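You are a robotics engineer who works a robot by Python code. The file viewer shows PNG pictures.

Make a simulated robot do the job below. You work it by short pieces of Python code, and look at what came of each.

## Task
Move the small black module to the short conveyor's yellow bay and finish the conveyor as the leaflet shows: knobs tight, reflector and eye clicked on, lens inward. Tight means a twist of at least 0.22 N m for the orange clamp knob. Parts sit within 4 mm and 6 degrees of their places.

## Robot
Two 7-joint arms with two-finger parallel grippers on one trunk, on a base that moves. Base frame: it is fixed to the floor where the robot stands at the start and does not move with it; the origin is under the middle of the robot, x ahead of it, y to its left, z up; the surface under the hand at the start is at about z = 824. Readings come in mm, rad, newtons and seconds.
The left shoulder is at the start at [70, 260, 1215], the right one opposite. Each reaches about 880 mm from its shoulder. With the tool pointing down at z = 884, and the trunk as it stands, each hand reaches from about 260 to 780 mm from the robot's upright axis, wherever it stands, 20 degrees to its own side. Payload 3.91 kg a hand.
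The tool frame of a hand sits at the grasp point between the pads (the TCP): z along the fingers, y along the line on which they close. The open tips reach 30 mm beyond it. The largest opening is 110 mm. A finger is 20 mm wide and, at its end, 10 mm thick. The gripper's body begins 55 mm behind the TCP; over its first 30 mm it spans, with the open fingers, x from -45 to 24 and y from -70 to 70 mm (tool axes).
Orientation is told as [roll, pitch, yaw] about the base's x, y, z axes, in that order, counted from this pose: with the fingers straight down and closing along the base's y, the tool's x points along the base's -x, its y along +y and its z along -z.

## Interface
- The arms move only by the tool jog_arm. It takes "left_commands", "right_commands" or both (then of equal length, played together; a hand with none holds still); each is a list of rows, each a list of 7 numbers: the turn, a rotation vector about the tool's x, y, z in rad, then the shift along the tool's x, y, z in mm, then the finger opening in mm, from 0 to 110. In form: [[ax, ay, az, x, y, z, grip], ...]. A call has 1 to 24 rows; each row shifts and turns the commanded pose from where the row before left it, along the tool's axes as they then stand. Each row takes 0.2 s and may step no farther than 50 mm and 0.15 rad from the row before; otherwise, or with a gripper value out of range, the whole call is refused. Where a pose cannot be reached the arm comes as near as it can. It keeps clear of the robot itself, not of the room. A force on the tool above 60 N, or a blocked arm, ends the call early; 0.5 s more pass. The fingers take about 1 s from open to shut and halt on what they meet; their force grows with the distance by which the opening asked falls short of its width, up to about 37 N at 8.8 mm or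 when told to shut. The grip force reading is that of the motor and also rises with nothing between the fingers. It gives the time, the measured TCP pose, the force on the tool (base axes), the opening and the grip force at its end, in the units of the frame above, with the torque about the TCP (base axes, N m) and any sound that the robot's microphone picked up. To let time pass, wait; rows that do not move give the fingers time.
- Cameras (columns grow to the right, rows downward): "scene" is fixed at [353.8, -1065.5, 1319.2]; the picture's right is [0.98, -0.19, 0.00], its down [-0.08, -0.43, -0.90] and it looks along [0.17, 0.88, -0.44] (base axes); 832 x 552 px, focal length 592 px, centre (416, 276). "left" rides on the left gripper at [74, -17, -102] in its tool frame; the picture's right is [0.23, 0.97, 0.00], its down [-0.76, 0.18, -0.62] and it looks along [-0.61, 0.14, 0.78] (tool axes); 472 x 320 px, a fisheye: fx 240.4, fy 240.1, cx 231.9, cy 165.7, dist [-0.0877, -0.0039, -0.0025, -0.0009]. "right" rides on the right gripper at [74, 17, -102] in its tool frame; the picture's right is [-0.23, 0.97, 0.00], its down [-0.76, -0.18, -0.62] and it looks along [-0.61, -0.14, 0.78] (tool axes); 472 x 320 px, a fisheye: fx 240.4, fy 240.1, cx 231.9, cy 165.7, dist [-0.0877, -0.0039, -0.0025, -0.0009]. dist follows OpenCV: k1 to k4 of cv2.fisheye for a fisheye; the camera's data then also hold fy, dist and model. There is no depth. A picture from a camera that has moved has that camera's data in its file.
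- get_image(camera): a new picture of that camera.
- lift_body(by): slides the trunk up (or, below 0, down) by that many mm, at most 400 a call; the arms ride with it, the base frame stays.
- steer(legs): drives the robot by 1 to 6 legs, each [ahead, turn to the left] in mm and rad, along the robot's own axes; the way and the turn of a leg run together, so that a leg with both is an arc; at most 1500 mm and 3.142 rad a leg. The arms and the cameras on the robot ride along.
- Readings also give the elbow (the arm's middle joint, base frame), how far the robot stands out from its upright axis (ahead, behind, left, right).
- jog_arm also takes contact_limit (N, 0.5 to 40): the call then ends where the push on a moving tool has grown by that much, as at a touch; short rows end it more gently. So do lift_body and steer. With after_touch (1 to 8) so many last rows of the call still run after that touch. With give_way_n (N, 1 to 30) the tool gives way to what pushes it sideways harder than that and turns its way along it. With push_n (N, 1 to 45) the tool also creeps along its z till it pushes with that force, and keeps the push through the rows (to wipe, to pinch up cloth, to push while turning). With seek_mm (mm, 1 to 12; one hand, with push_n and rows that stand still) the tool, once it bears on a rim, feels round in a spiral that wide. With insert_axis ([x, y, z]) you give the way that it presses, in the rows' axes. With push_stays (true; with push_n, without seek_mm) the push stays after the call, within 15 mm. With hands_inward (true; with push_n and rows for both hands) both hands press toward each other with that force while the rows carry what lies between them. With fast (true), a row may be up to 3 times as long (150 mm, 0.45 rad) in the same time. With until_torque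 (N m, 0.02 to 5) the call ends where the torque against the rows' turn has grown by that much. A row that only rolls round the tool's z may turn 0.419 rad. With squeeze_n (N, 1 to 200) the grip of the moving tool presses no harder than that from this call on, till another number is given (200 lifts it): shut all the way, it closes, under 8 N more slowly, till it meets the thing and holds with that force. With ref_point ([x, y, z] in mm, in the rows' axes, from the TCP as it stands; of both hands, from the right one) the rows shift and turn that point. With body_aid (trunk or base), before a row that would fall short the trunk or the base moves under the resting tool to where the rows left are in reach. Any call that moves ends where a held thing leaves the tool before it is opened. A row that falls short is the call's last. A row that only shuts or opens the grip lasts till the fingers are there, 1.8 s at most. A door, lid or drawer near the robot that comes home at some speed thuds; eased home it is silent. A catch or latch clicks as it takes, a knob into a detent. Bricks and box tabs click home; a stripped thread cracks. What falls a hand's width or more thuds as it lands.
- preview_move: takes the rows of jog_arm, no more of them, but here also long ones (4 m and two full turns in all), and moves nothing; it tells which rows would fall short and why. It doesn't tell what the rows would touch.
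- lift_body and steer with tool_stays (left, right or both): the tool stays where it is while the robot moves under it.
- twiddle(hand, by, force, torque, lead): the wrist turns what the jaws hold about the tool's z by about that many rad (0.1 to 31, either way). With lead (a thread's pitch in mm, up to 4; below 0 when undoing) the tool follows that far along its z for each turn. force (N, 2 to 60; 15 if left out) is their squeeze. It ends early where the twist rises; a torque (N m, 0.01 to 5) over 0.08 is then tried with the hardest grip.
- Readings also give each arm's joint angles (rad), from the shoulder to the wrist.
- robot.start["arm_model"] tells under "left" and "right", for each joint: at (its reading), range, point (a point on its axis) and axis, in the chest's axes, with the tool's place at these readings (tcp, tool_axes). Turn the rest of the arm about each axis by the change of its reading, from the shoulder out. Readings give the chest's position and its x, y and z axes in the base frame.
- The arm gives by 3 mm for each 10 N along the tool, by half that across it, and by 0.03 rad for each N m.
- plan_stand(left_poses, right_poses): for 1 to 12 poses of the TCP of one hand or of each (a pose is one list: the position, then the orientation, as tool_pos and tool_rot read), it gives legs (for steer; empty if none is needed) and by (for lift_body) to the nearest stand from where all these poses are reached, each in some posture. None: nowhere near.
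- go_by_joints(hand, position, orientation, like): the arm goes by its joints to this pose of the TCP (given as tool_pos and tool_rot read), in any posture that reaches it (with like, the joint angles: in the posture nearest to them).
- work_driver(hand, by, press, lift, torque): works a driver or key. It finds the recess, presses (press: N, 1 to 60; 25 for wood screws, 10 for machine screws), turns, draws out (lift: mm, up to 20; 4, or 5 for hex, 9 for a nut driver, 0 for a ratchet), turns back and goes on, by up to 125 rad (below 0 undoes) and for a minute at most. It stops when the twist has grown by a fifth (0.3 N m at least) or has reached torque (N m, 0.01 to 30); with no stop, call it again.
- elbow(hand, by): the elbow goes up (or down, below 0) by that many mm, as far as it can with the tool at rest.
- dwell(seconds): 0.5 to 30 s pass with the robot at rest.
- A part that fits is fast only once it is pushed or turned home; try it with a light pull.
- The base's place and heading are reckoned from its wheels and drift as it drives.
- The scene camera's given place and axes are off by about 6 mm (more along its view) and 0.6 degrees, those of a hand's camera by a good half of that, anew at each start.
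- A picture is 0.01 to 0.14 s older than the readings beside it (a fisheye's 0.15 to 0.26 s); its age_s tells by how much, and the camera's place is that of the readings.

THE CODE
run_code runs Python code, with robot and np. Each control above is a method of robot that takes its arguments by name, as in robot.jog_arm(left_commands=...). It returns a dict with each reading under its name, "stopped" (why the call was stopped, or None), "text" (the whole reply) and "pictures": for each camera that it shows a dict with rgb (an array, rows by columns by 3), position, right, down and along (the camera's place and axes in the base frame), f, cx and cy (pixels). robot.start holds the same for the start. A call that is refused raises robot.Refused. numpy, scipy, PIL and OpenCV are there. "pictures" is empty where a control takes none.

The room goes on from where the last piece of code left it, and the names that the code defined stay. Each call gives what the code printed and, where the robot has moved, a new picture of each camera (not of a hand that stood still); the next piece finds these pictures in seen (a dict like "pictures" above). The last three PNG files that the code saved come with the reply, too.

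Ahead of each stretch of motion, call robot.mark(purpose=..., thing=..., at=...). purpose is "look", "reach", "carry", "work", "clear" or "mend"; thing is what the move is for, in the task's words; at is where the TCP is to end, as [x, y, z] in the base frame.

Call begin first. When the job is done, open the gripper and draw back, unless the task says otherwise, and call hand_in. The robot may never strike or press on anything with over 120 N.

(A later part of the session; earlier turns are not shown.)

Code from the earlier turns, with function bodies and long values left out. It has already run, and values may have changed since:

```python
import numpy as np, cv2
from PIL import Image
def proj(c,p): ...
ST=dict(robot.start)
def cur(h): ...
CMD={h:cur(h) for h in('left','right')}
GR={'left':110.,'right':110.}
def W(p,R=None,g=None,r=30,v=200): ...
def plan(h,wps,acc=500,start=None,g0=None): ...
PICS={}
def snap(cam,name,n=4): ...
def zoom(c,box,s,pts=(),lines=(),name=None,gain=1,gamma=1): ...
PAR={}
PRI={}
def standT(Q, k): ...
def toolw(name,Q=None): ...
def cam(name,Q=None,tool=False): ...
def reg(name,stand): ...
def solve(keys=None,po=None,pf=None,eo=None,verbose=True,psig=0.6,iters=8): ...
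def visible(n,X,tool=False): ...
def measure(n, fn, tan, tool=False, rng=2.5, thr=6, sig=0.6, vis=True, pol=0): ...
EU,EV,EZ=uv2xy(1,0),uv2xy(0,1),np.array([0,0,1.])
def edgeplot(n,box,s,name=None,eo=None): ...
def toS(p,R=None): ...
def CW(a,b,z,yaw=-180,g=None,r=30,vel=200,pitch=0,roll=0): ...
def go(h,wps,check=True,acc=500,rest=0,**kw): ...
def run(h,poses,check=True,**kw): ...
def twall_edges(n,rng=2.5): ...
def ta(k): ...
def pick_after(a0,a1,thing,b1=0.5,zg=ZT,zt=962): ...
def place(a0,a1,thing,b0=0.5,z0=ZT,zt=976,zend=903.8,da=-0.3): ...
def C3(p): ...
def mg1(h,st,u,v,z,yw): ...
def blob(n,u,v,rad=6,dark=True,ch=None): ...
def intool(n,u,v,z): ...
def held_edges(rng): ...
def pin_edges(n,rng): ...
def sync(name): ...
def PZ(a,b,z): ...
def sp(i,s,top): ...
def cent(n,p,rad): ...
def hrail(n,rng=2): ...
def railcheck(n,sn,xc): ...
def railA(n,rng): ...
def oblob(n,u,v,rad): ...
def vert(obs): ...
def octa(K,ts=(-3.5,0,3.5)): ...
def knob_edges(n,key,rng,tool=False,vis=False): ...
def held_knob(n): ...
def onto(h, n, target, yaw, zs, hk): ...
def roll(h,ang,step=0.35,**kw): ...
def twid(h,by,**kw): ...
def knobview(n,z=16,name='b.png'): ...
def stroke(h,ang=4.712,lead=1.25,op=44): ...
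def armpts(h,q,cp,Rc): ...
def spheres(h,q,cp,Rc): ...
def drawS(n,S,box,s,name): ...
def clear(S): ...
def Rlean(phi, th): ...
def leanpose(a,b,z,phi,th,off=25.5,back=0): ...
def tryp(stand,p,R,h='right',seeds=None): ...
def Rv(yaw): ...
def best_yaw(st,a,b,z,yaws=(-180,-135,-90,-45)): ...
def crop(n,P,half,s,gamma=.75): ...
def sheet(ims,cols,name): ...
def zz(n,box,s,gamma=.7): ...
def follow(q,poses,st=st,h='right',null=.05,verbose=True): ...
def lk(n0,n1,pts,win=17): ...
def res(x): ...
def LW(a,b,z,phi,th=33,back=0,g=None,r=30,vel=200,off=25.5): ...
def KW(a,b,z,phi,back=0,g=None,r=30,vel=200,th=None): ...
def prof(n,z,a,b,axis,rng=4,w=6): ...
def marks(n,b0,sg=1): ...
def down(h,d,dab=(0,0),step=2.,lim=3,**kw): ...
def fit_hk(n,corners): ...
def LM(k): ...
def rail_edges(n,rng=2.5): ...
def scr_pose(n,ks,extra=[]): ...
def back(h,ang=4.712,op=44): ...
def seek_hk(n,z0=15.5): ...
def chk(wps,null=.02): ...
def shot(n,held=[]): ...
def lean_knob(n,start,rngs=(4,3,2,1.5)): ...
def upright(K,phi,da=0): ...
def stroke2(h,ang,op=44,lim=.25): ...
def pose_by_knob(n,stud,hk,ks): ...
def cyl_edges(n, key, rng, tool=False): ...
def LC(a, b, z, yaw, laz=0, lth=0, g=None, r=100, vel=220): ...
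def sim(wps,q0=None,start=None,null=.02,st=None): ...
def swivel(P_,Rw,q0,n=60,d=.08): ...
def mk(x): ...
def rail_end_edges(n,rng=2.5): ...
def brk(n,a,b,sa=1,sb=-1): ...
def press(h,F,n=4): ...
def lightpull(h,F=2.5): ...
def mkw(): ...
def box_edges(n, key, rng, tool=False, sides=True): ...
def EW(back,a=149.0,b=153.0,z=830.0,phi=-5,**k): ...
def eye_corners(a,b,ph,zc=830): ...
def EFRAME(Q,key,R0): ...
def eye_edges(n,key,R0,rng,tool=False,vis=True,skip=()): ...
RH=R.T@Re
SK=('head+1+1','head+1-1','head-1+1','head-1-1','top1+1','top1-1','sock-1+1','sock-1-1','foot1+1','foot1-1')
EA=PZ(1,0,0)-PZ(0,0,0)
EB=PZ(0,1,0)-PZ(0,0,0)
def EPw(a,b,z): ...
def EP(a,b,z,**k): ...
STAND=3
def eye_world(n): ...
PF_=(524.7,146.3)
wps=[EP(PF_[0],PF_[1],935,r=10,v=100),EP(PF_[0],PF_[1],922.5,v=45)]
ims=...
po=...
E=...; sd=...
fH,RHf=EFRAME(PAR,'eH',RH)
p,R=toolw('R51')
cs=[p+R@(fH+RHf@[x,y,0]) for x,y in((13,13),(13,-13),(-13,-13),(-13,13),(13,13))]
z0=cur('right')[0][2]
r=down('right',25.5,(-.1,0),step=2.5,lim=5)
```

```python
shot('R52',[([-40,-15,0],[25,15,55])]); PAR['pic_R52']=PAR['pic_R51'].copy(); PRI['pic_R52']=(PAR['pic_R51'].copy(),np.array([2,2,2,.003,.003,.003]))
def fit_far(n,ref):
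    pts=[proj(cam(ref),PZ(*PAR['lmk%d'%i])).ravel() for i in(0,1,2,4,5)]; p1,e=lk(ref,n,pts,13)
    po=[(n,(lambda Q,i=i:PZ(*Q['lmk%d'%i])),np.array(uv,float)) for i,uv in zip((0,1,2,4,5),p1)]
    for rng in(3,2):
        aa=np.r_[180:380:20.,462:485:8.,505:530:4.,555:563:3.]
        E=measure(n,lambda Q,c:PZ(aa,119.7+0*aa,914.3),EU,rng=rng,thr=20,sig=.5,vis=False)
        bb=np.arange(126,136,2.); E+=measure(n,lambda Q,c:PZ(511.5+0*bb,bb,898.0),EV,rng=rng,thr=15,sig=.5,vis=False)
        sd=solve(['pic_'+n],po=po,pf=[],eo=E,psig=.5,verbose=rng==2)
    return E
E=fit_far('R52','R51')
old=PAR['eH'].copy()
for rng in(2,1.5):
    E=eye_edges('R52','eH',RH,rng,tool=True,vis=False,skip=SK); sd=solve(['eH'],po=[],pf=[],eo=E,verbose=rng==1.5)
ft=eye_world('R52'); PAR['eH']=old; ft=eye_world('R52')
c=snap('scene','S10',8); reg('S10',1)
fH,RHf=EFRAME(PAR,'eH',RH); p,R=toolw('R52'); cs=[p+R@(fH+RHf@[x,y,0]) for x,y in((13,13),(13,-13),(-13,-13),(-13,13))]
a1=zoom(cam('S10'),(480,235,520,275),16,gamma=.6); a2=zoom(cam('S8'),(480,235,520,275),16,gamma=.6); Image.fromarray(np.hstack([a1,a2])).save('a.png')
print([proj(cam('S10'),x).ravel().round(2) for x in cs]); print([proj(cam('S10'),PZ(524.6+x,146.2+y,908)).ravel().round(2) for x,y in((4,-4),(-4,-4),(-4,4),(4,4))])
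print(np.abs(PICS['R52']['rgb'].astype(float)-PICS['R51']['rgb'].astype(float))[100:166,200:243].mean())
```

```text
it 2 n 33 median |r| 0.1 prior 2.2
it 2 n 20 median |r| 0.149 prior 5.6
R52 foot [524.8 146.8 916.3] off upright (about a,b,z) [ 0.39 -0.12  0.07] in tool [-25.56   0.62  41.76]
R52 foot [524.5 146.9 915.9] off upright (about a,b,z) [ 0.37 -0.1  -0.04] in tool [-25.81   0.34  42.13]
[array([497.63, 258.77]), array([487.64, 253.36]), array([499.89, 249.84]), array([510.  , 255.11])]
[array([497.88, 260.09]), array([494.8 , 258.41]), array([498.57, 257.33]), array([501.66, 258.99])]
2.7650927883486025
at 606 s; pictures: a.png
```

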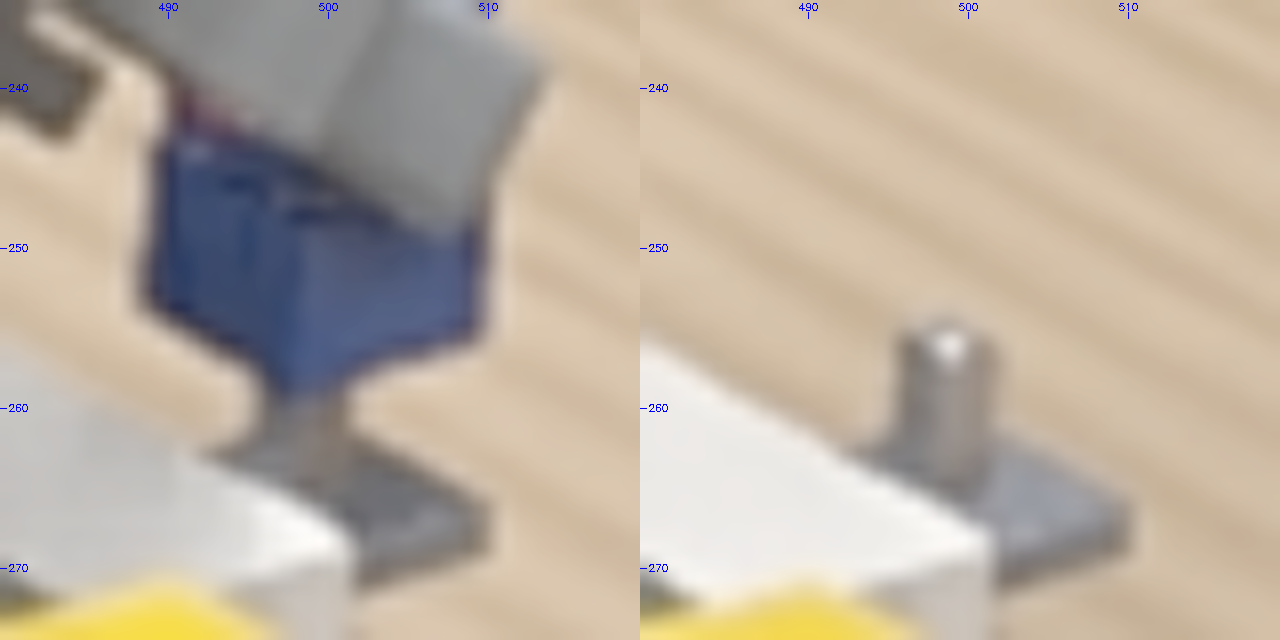

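```python
def nudge(h,da,db,dz,n=3):
    p,R=CMD[h]; Rs,_=standT(PAR,STAND); p2=p+Rs.T@(EA*da+EB*db)+[0,0,dz]; zb=cur(h)[0][2]
    r=run(h,[(p2,R,GR[h])]*(n+1),check=False); F=Rs@np.array(ST[h+'_mean force']); print('mean F (a,b,z)',np.round([F@EA,F@EB,F[2]],1),'sank',round(zb-cur(h)[0][2],1),r.get('heard')); return r
r=nudge('right',0,-.6,-1.2)
```

```text
right t 607.3 uvz [430.7 516.7 963.3] rpy [  -0.52   54.95 -181.65] err [-0.3  0.2  1.3] F [0.7 0.4 1.3] T [ 0.05 -0.05 -0.04] w 25.3 gf 37.2 q [ 0.67  1.3  -2.1   1.89  0.99 -0.66 -1.79] stop None
mean F (a,b,z) [1.  0.5 0.9] sank -0.1 None
at 607 s; pictures: scene
```

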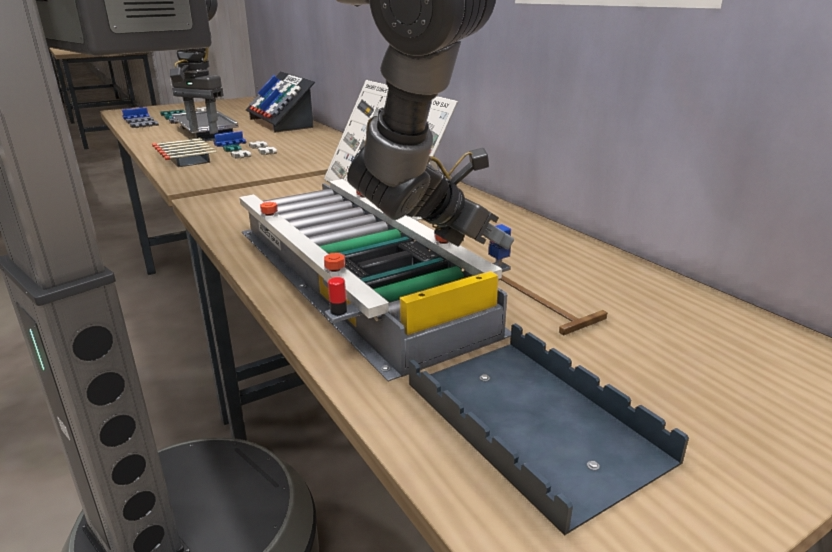

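```python
r=nudge('right',.8,.2,-2.0)
```

```text
right t 608.2 uvz [431.9 516.7 958.7] rpy [  -0.74   54.95 -181.71] err [ 0.1  0.1 -1.3] F [ 1.4  0.5 -0.6] T [ 0.01 -0.05 -0.04] w 25.3 gf 36.7 q [ 0.67  1.3  -2.1   1.88  0.98 -0.66 -1.78] stop None
mean F (a,b,z) [ 1.1 -0.2  0. ] sank 4.6 None
at 608 s; pictures: scene, right
```

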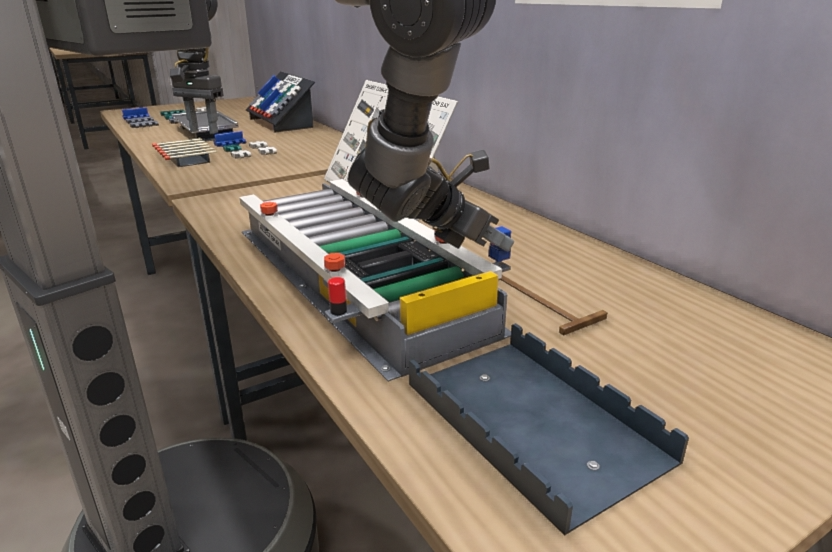

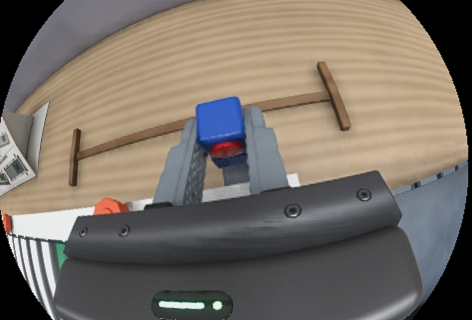

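```python
z1=cur('right')[0][2]
r=down('right',16,(.25,0),step=2.0,lim=6); print('went',round(z1-cur('right')[0][2],1),'in all',round(z0-cur('right')[0][2],1),r.get('heard'))
```

```text
| heard: snap
right t 610.2 uvz [431.8 516.4 946.7] rpy [  -0.17   55.06 -181.36] err [-0.3 -0.3  2.7] F [ 0.5 -0.5  4.1] T [-0.04 -0.08  0.04] w 25.3 gf 37.8 q [ 0.64  1.26 -2.1   1.83  1.   -0.66 -1.76] stop None
went 12.0 in all 21.6 snap
at 610 s; pictures: scene, right
```

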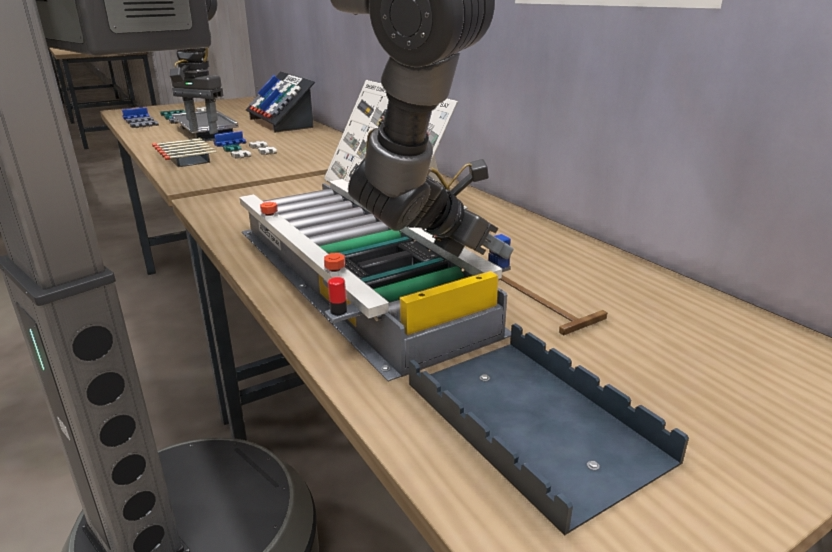

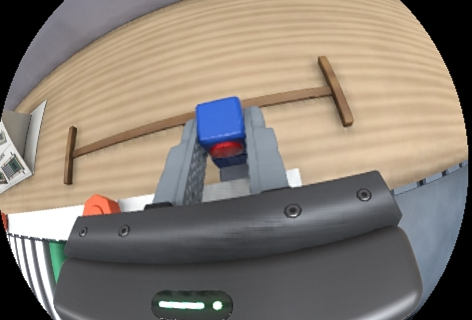

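```python
zs=cur('right')[0][2]
r=nudge('right',0,0,-2.5,n=2); f1=ST['right_mean force'][2]
r=nudge('right',0,0,4.0,n=3); f2=ST['right_mean force'][2]; print(f1,f2,round(cur('right')[0][2]-zs,1))
k=0
while f2>-1.8 and k<3 and cur('right')[0][2]-zs<2:
    r=nudge('right',0,0,min(1.5,max(.6,(f2+2.5)*.35)),n=3); f2=ST['right_mean force'][2]; k+=1; print(f2,'rose',round(cur('right')[0][2]-zs,1))
```

```text
right t 611.2 uvz [431.7 516.3 946.7] rpy [  -0.46   55.18 -181.54] err [-0.4 -0.4  5.2] F [ 0.1  1.6 10.8] T [ 0.12 -0.13  0.03] w 25.3 gf 36.6 q [ 0.64  1.26 -2.09  1.83  1.   -0.66 -1.76] stop None
mean F (a,b,z) [ 1.2  1.3 10.5] sank 0.0 None
right t 612.2 uvz [431.7 516.4 946.7] rpy [  -0.34   55.06 -181.54] err [-0.3 -0.3  1.2] F [ 0.4  1.8 -0.6] T [ 0.17 -0.14  0.01] w 25.3 gf 36.9 q [ 0.64  1.26 -2.09  1.83  1.   -0.66 -1.77] stop None
mean F (a,b,z) [0.7 0.9 0.2] sank 0.0 None
10.52 0.2 0.0
right t 613.0 uvz [431.7 516.4 946.7] rpy [  -0.34   55.06 -181.54] err [-0.3 -0.3  0.3] F [ 0.6  0.3 -2. ] T [ 0.2  -0.16 -0.03] w 25.3 gf 36.9 q [ 0.64  1.26 -2.09  1.83  1.   -0.66 -1.77] stop None
mean F (a,b,z) [ 0.6  1.  -2.5] sank 0.0 None
-2.5 rose 0.0
at 613 s; pictures: scene
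```

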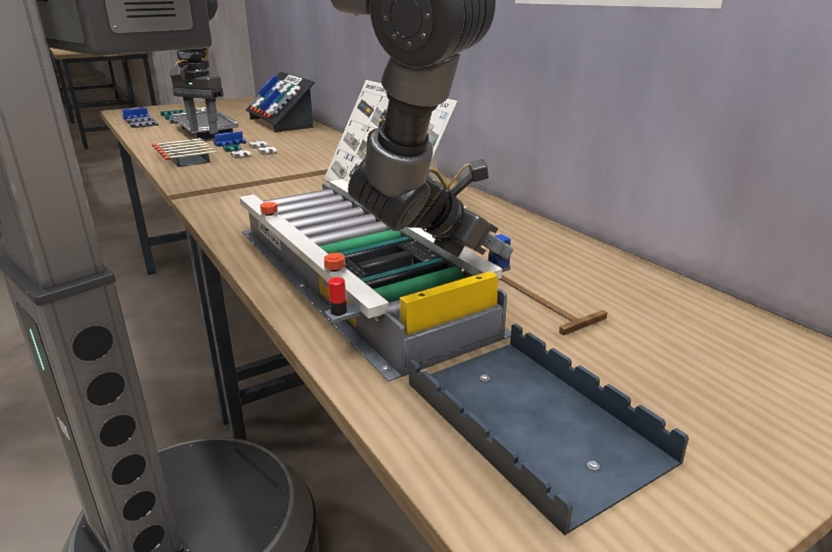

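```python
p,R=CMD['right']; p=p-[0,0,.6]
CMD0=CMD['right']; GR0=GR['right']; CMD['right']=(p,R); GR['right']=46
wps=[W(p-R[:,2]*32+[0,0,22],None,46,r=18,v=110),CW(500,110,1100,180,pitch=0,g=70,vel=200)]
wps[1]['R']=toS(PZ(0,0,0),Rlean(0,12))[1]
chk(wps); ps=plan('right',wps); Rs,ts=standT(PAR,STAND)
print([C3(Rs@(p_+R_@[0,0,30])+ts).tolist() for p_,R_,g in ps[:6]])
CMD['right']=CMD0; GR['right']=GR0
robot.mark(purpose='clear',thing='eye',at=wps[-1]['p'].round(0).tolist())
r=run('right',[(CMD0[0],R,46)]+ps+[ps[-1]]*2); print(r.get('heard'))
```

```text
0 [524.9 100.6 986.2] [ 0.54  1.37 -2.01  2.01  1.08 -0.65 -1.92] err 0.0 margin 0.38(j5) {'wall': 374, 'leaf': 421, 'table': 127}
1 [ 500.  110. 1100.] [ 1.19  1.49 -1.4   2.19 -1.28 -0.31 -0.67] err 0.0 margin 0.18(j5) {'wall': 334, 'leaf': 431, 'table': 183}
10 rows: every row is in reach
[[525.1, 145.2, 938.2], [525.0, 134.1, 955.2], [523.7, 125.4, 973.3], [520.8, 124.4, 985.0], [516.8, 123.3, 1001.0], [512.6, 121.9, 1017.4]]
right t 616.2 uvz [ 407.2  501.  1100.2] rpy [  -0.34   12.09 -180.5 ] err [0.4 0.8 0.2] F [-0.5 -0.8  0. ] T [ 0.03  0.01 -0.03] w 70.3 gf 0.1 q [ 1.27  1.49 -1.49  2.18 -1.27 -0.3  -0.67] stop None
None
at 616 s; pictures: scene, right
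```

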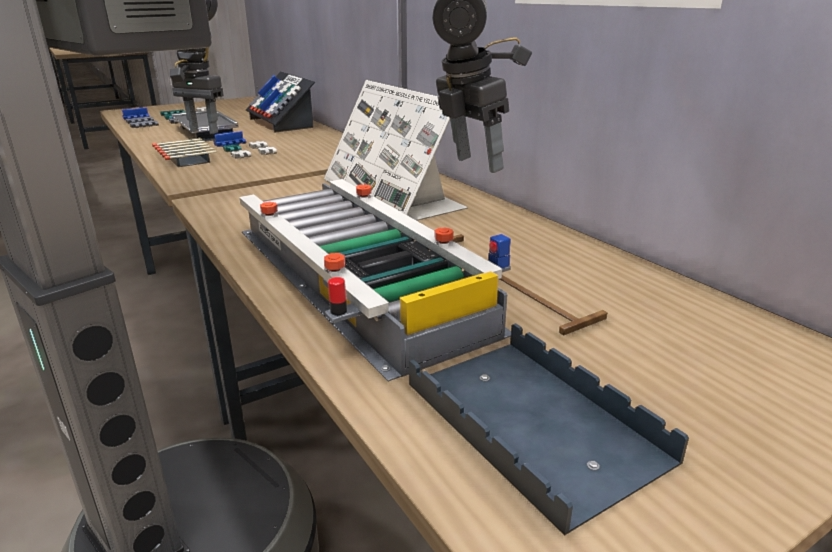

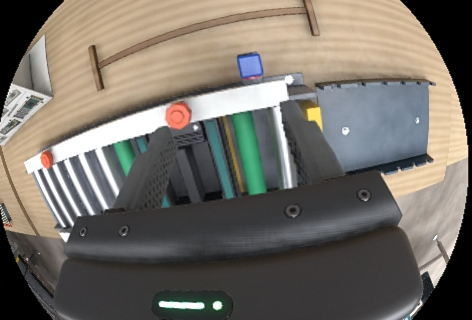

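```python
c=snap('scene','S11',8); reg('S11',1)
pts=[PZ(a,b,935.3) for a in(124.9,425.5) for b in(103.7,-103.7)]+[PZ(525,146.2,946.8),PZ(525,-146.2,946.8)]
Image.fromarray(zoom(cam('S11'),(220,160,540,390),4,pts=pts,gamma=.85)).save('a.png')
s0=robot.start['pictures']['scene']['rgb'].astype(np.uint8); s1=PICS['S11']['rgb'].astype(np.uint8)
Image.fromarray(np.vstack([s0[50:552,80:760],s1[50:552,80:760]])).save('b.png')
best=None
for n in('L1','L2','L3','L0'):
    print(n,visible(n,np.array([PZ(-80,300,950)]))[0])
Image.fromarray(cv2.resize(PICS['L1']['rgb'].astype(np.uint8),None,fx=3,fy=3,interpolation=cv2.INTER_CUBIC)).save('c.png')
```

```text
L1 True
L2 False
L3 False
L0 False
at 616 s; pictures: a.png, b.png, c.png
```

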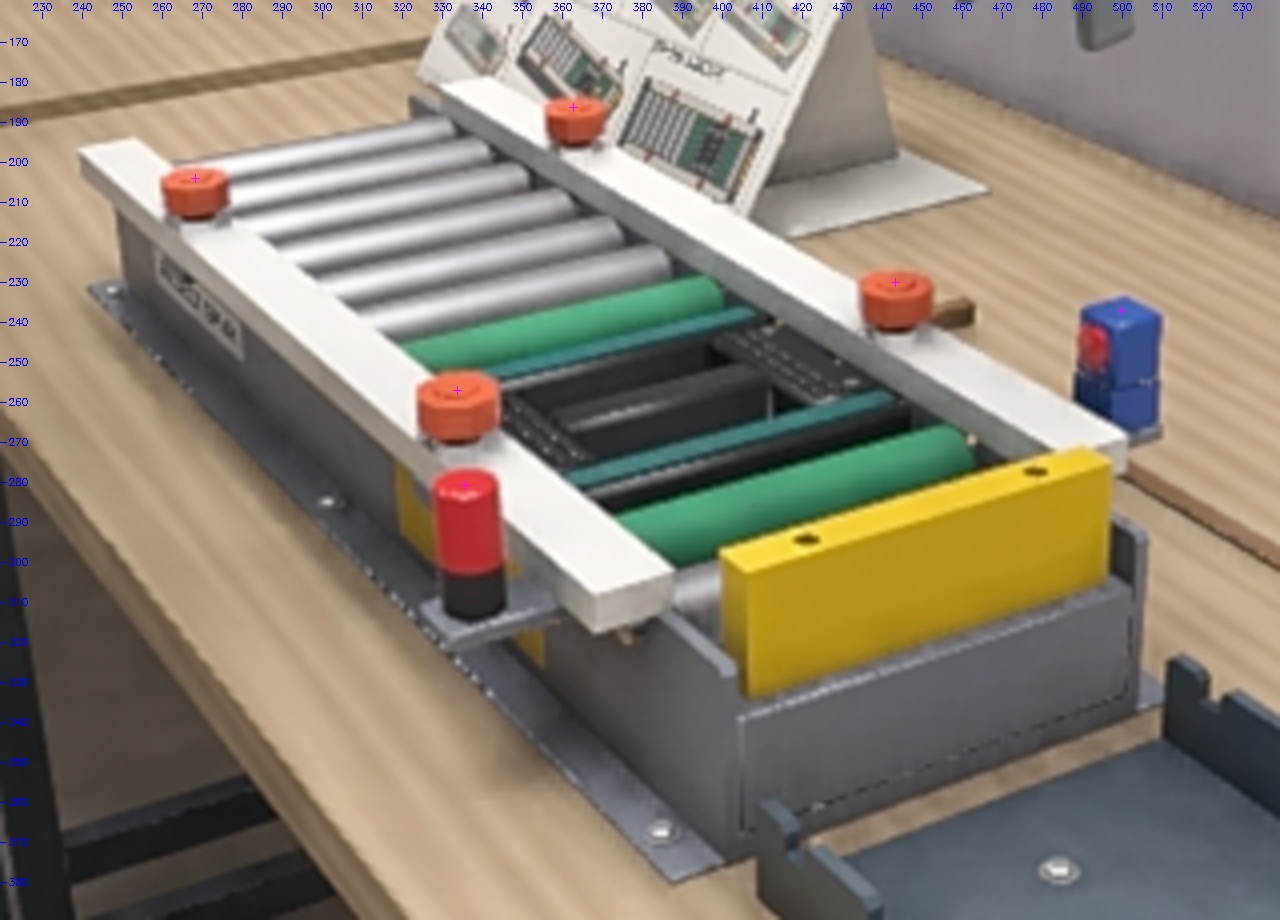

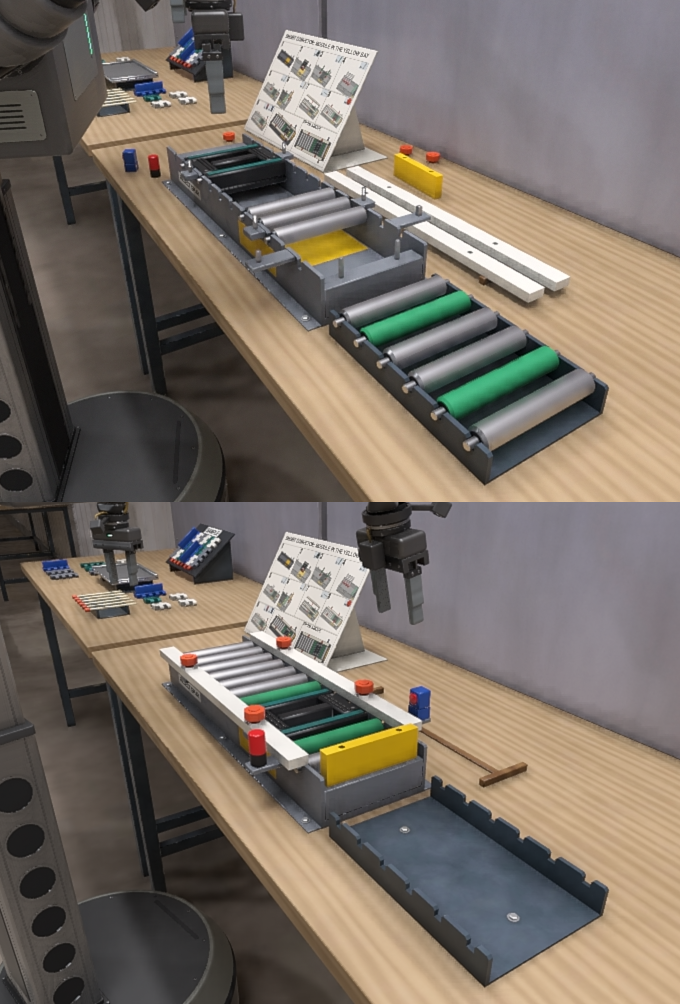

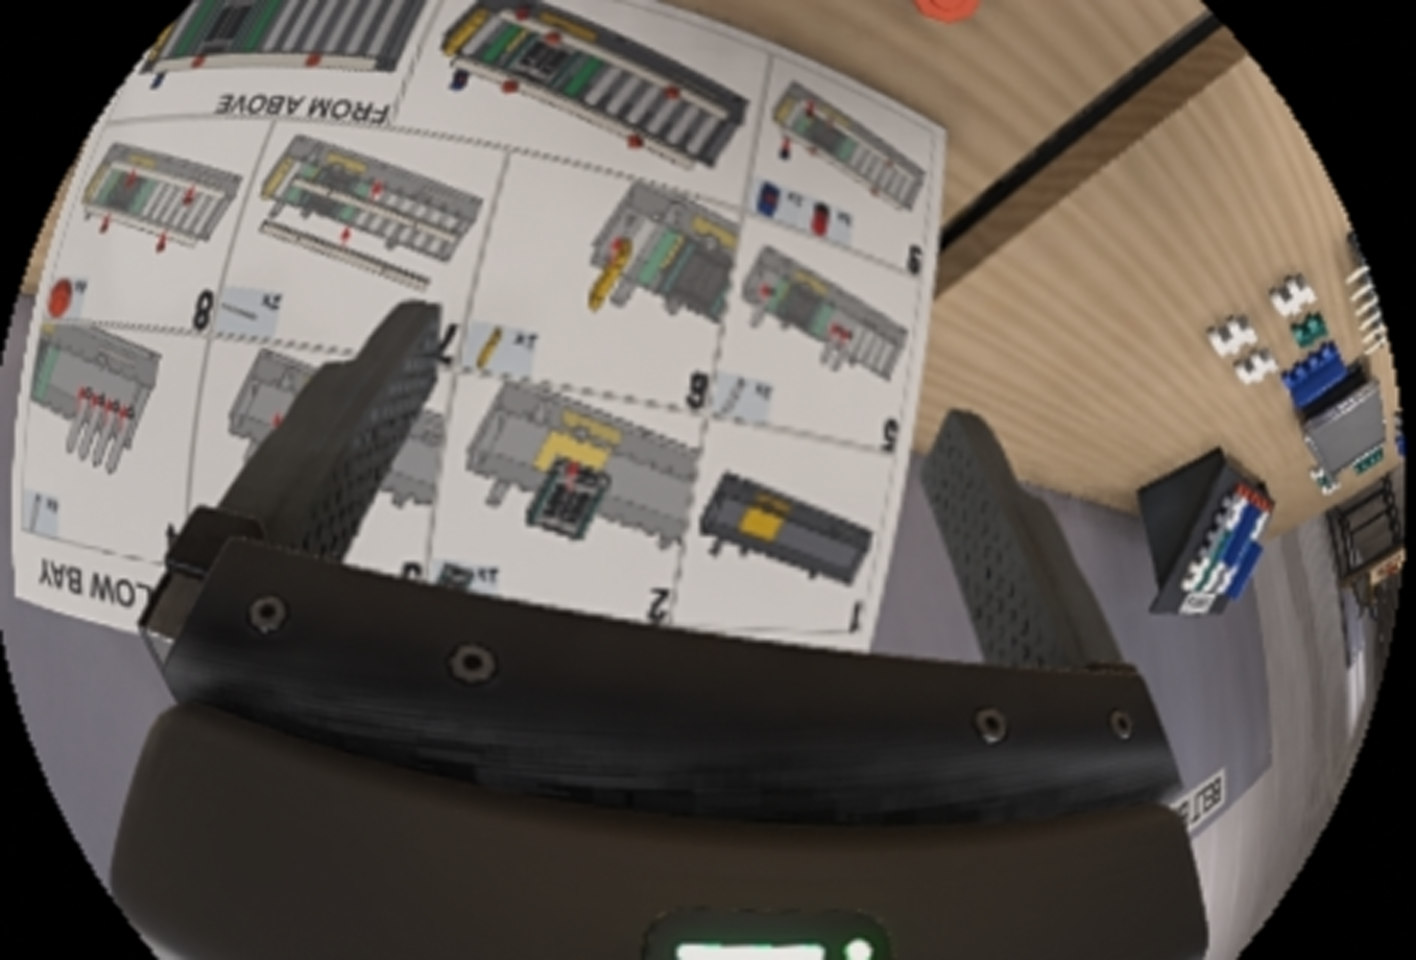

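Request:
hand_in()

```text
Handed in.
```

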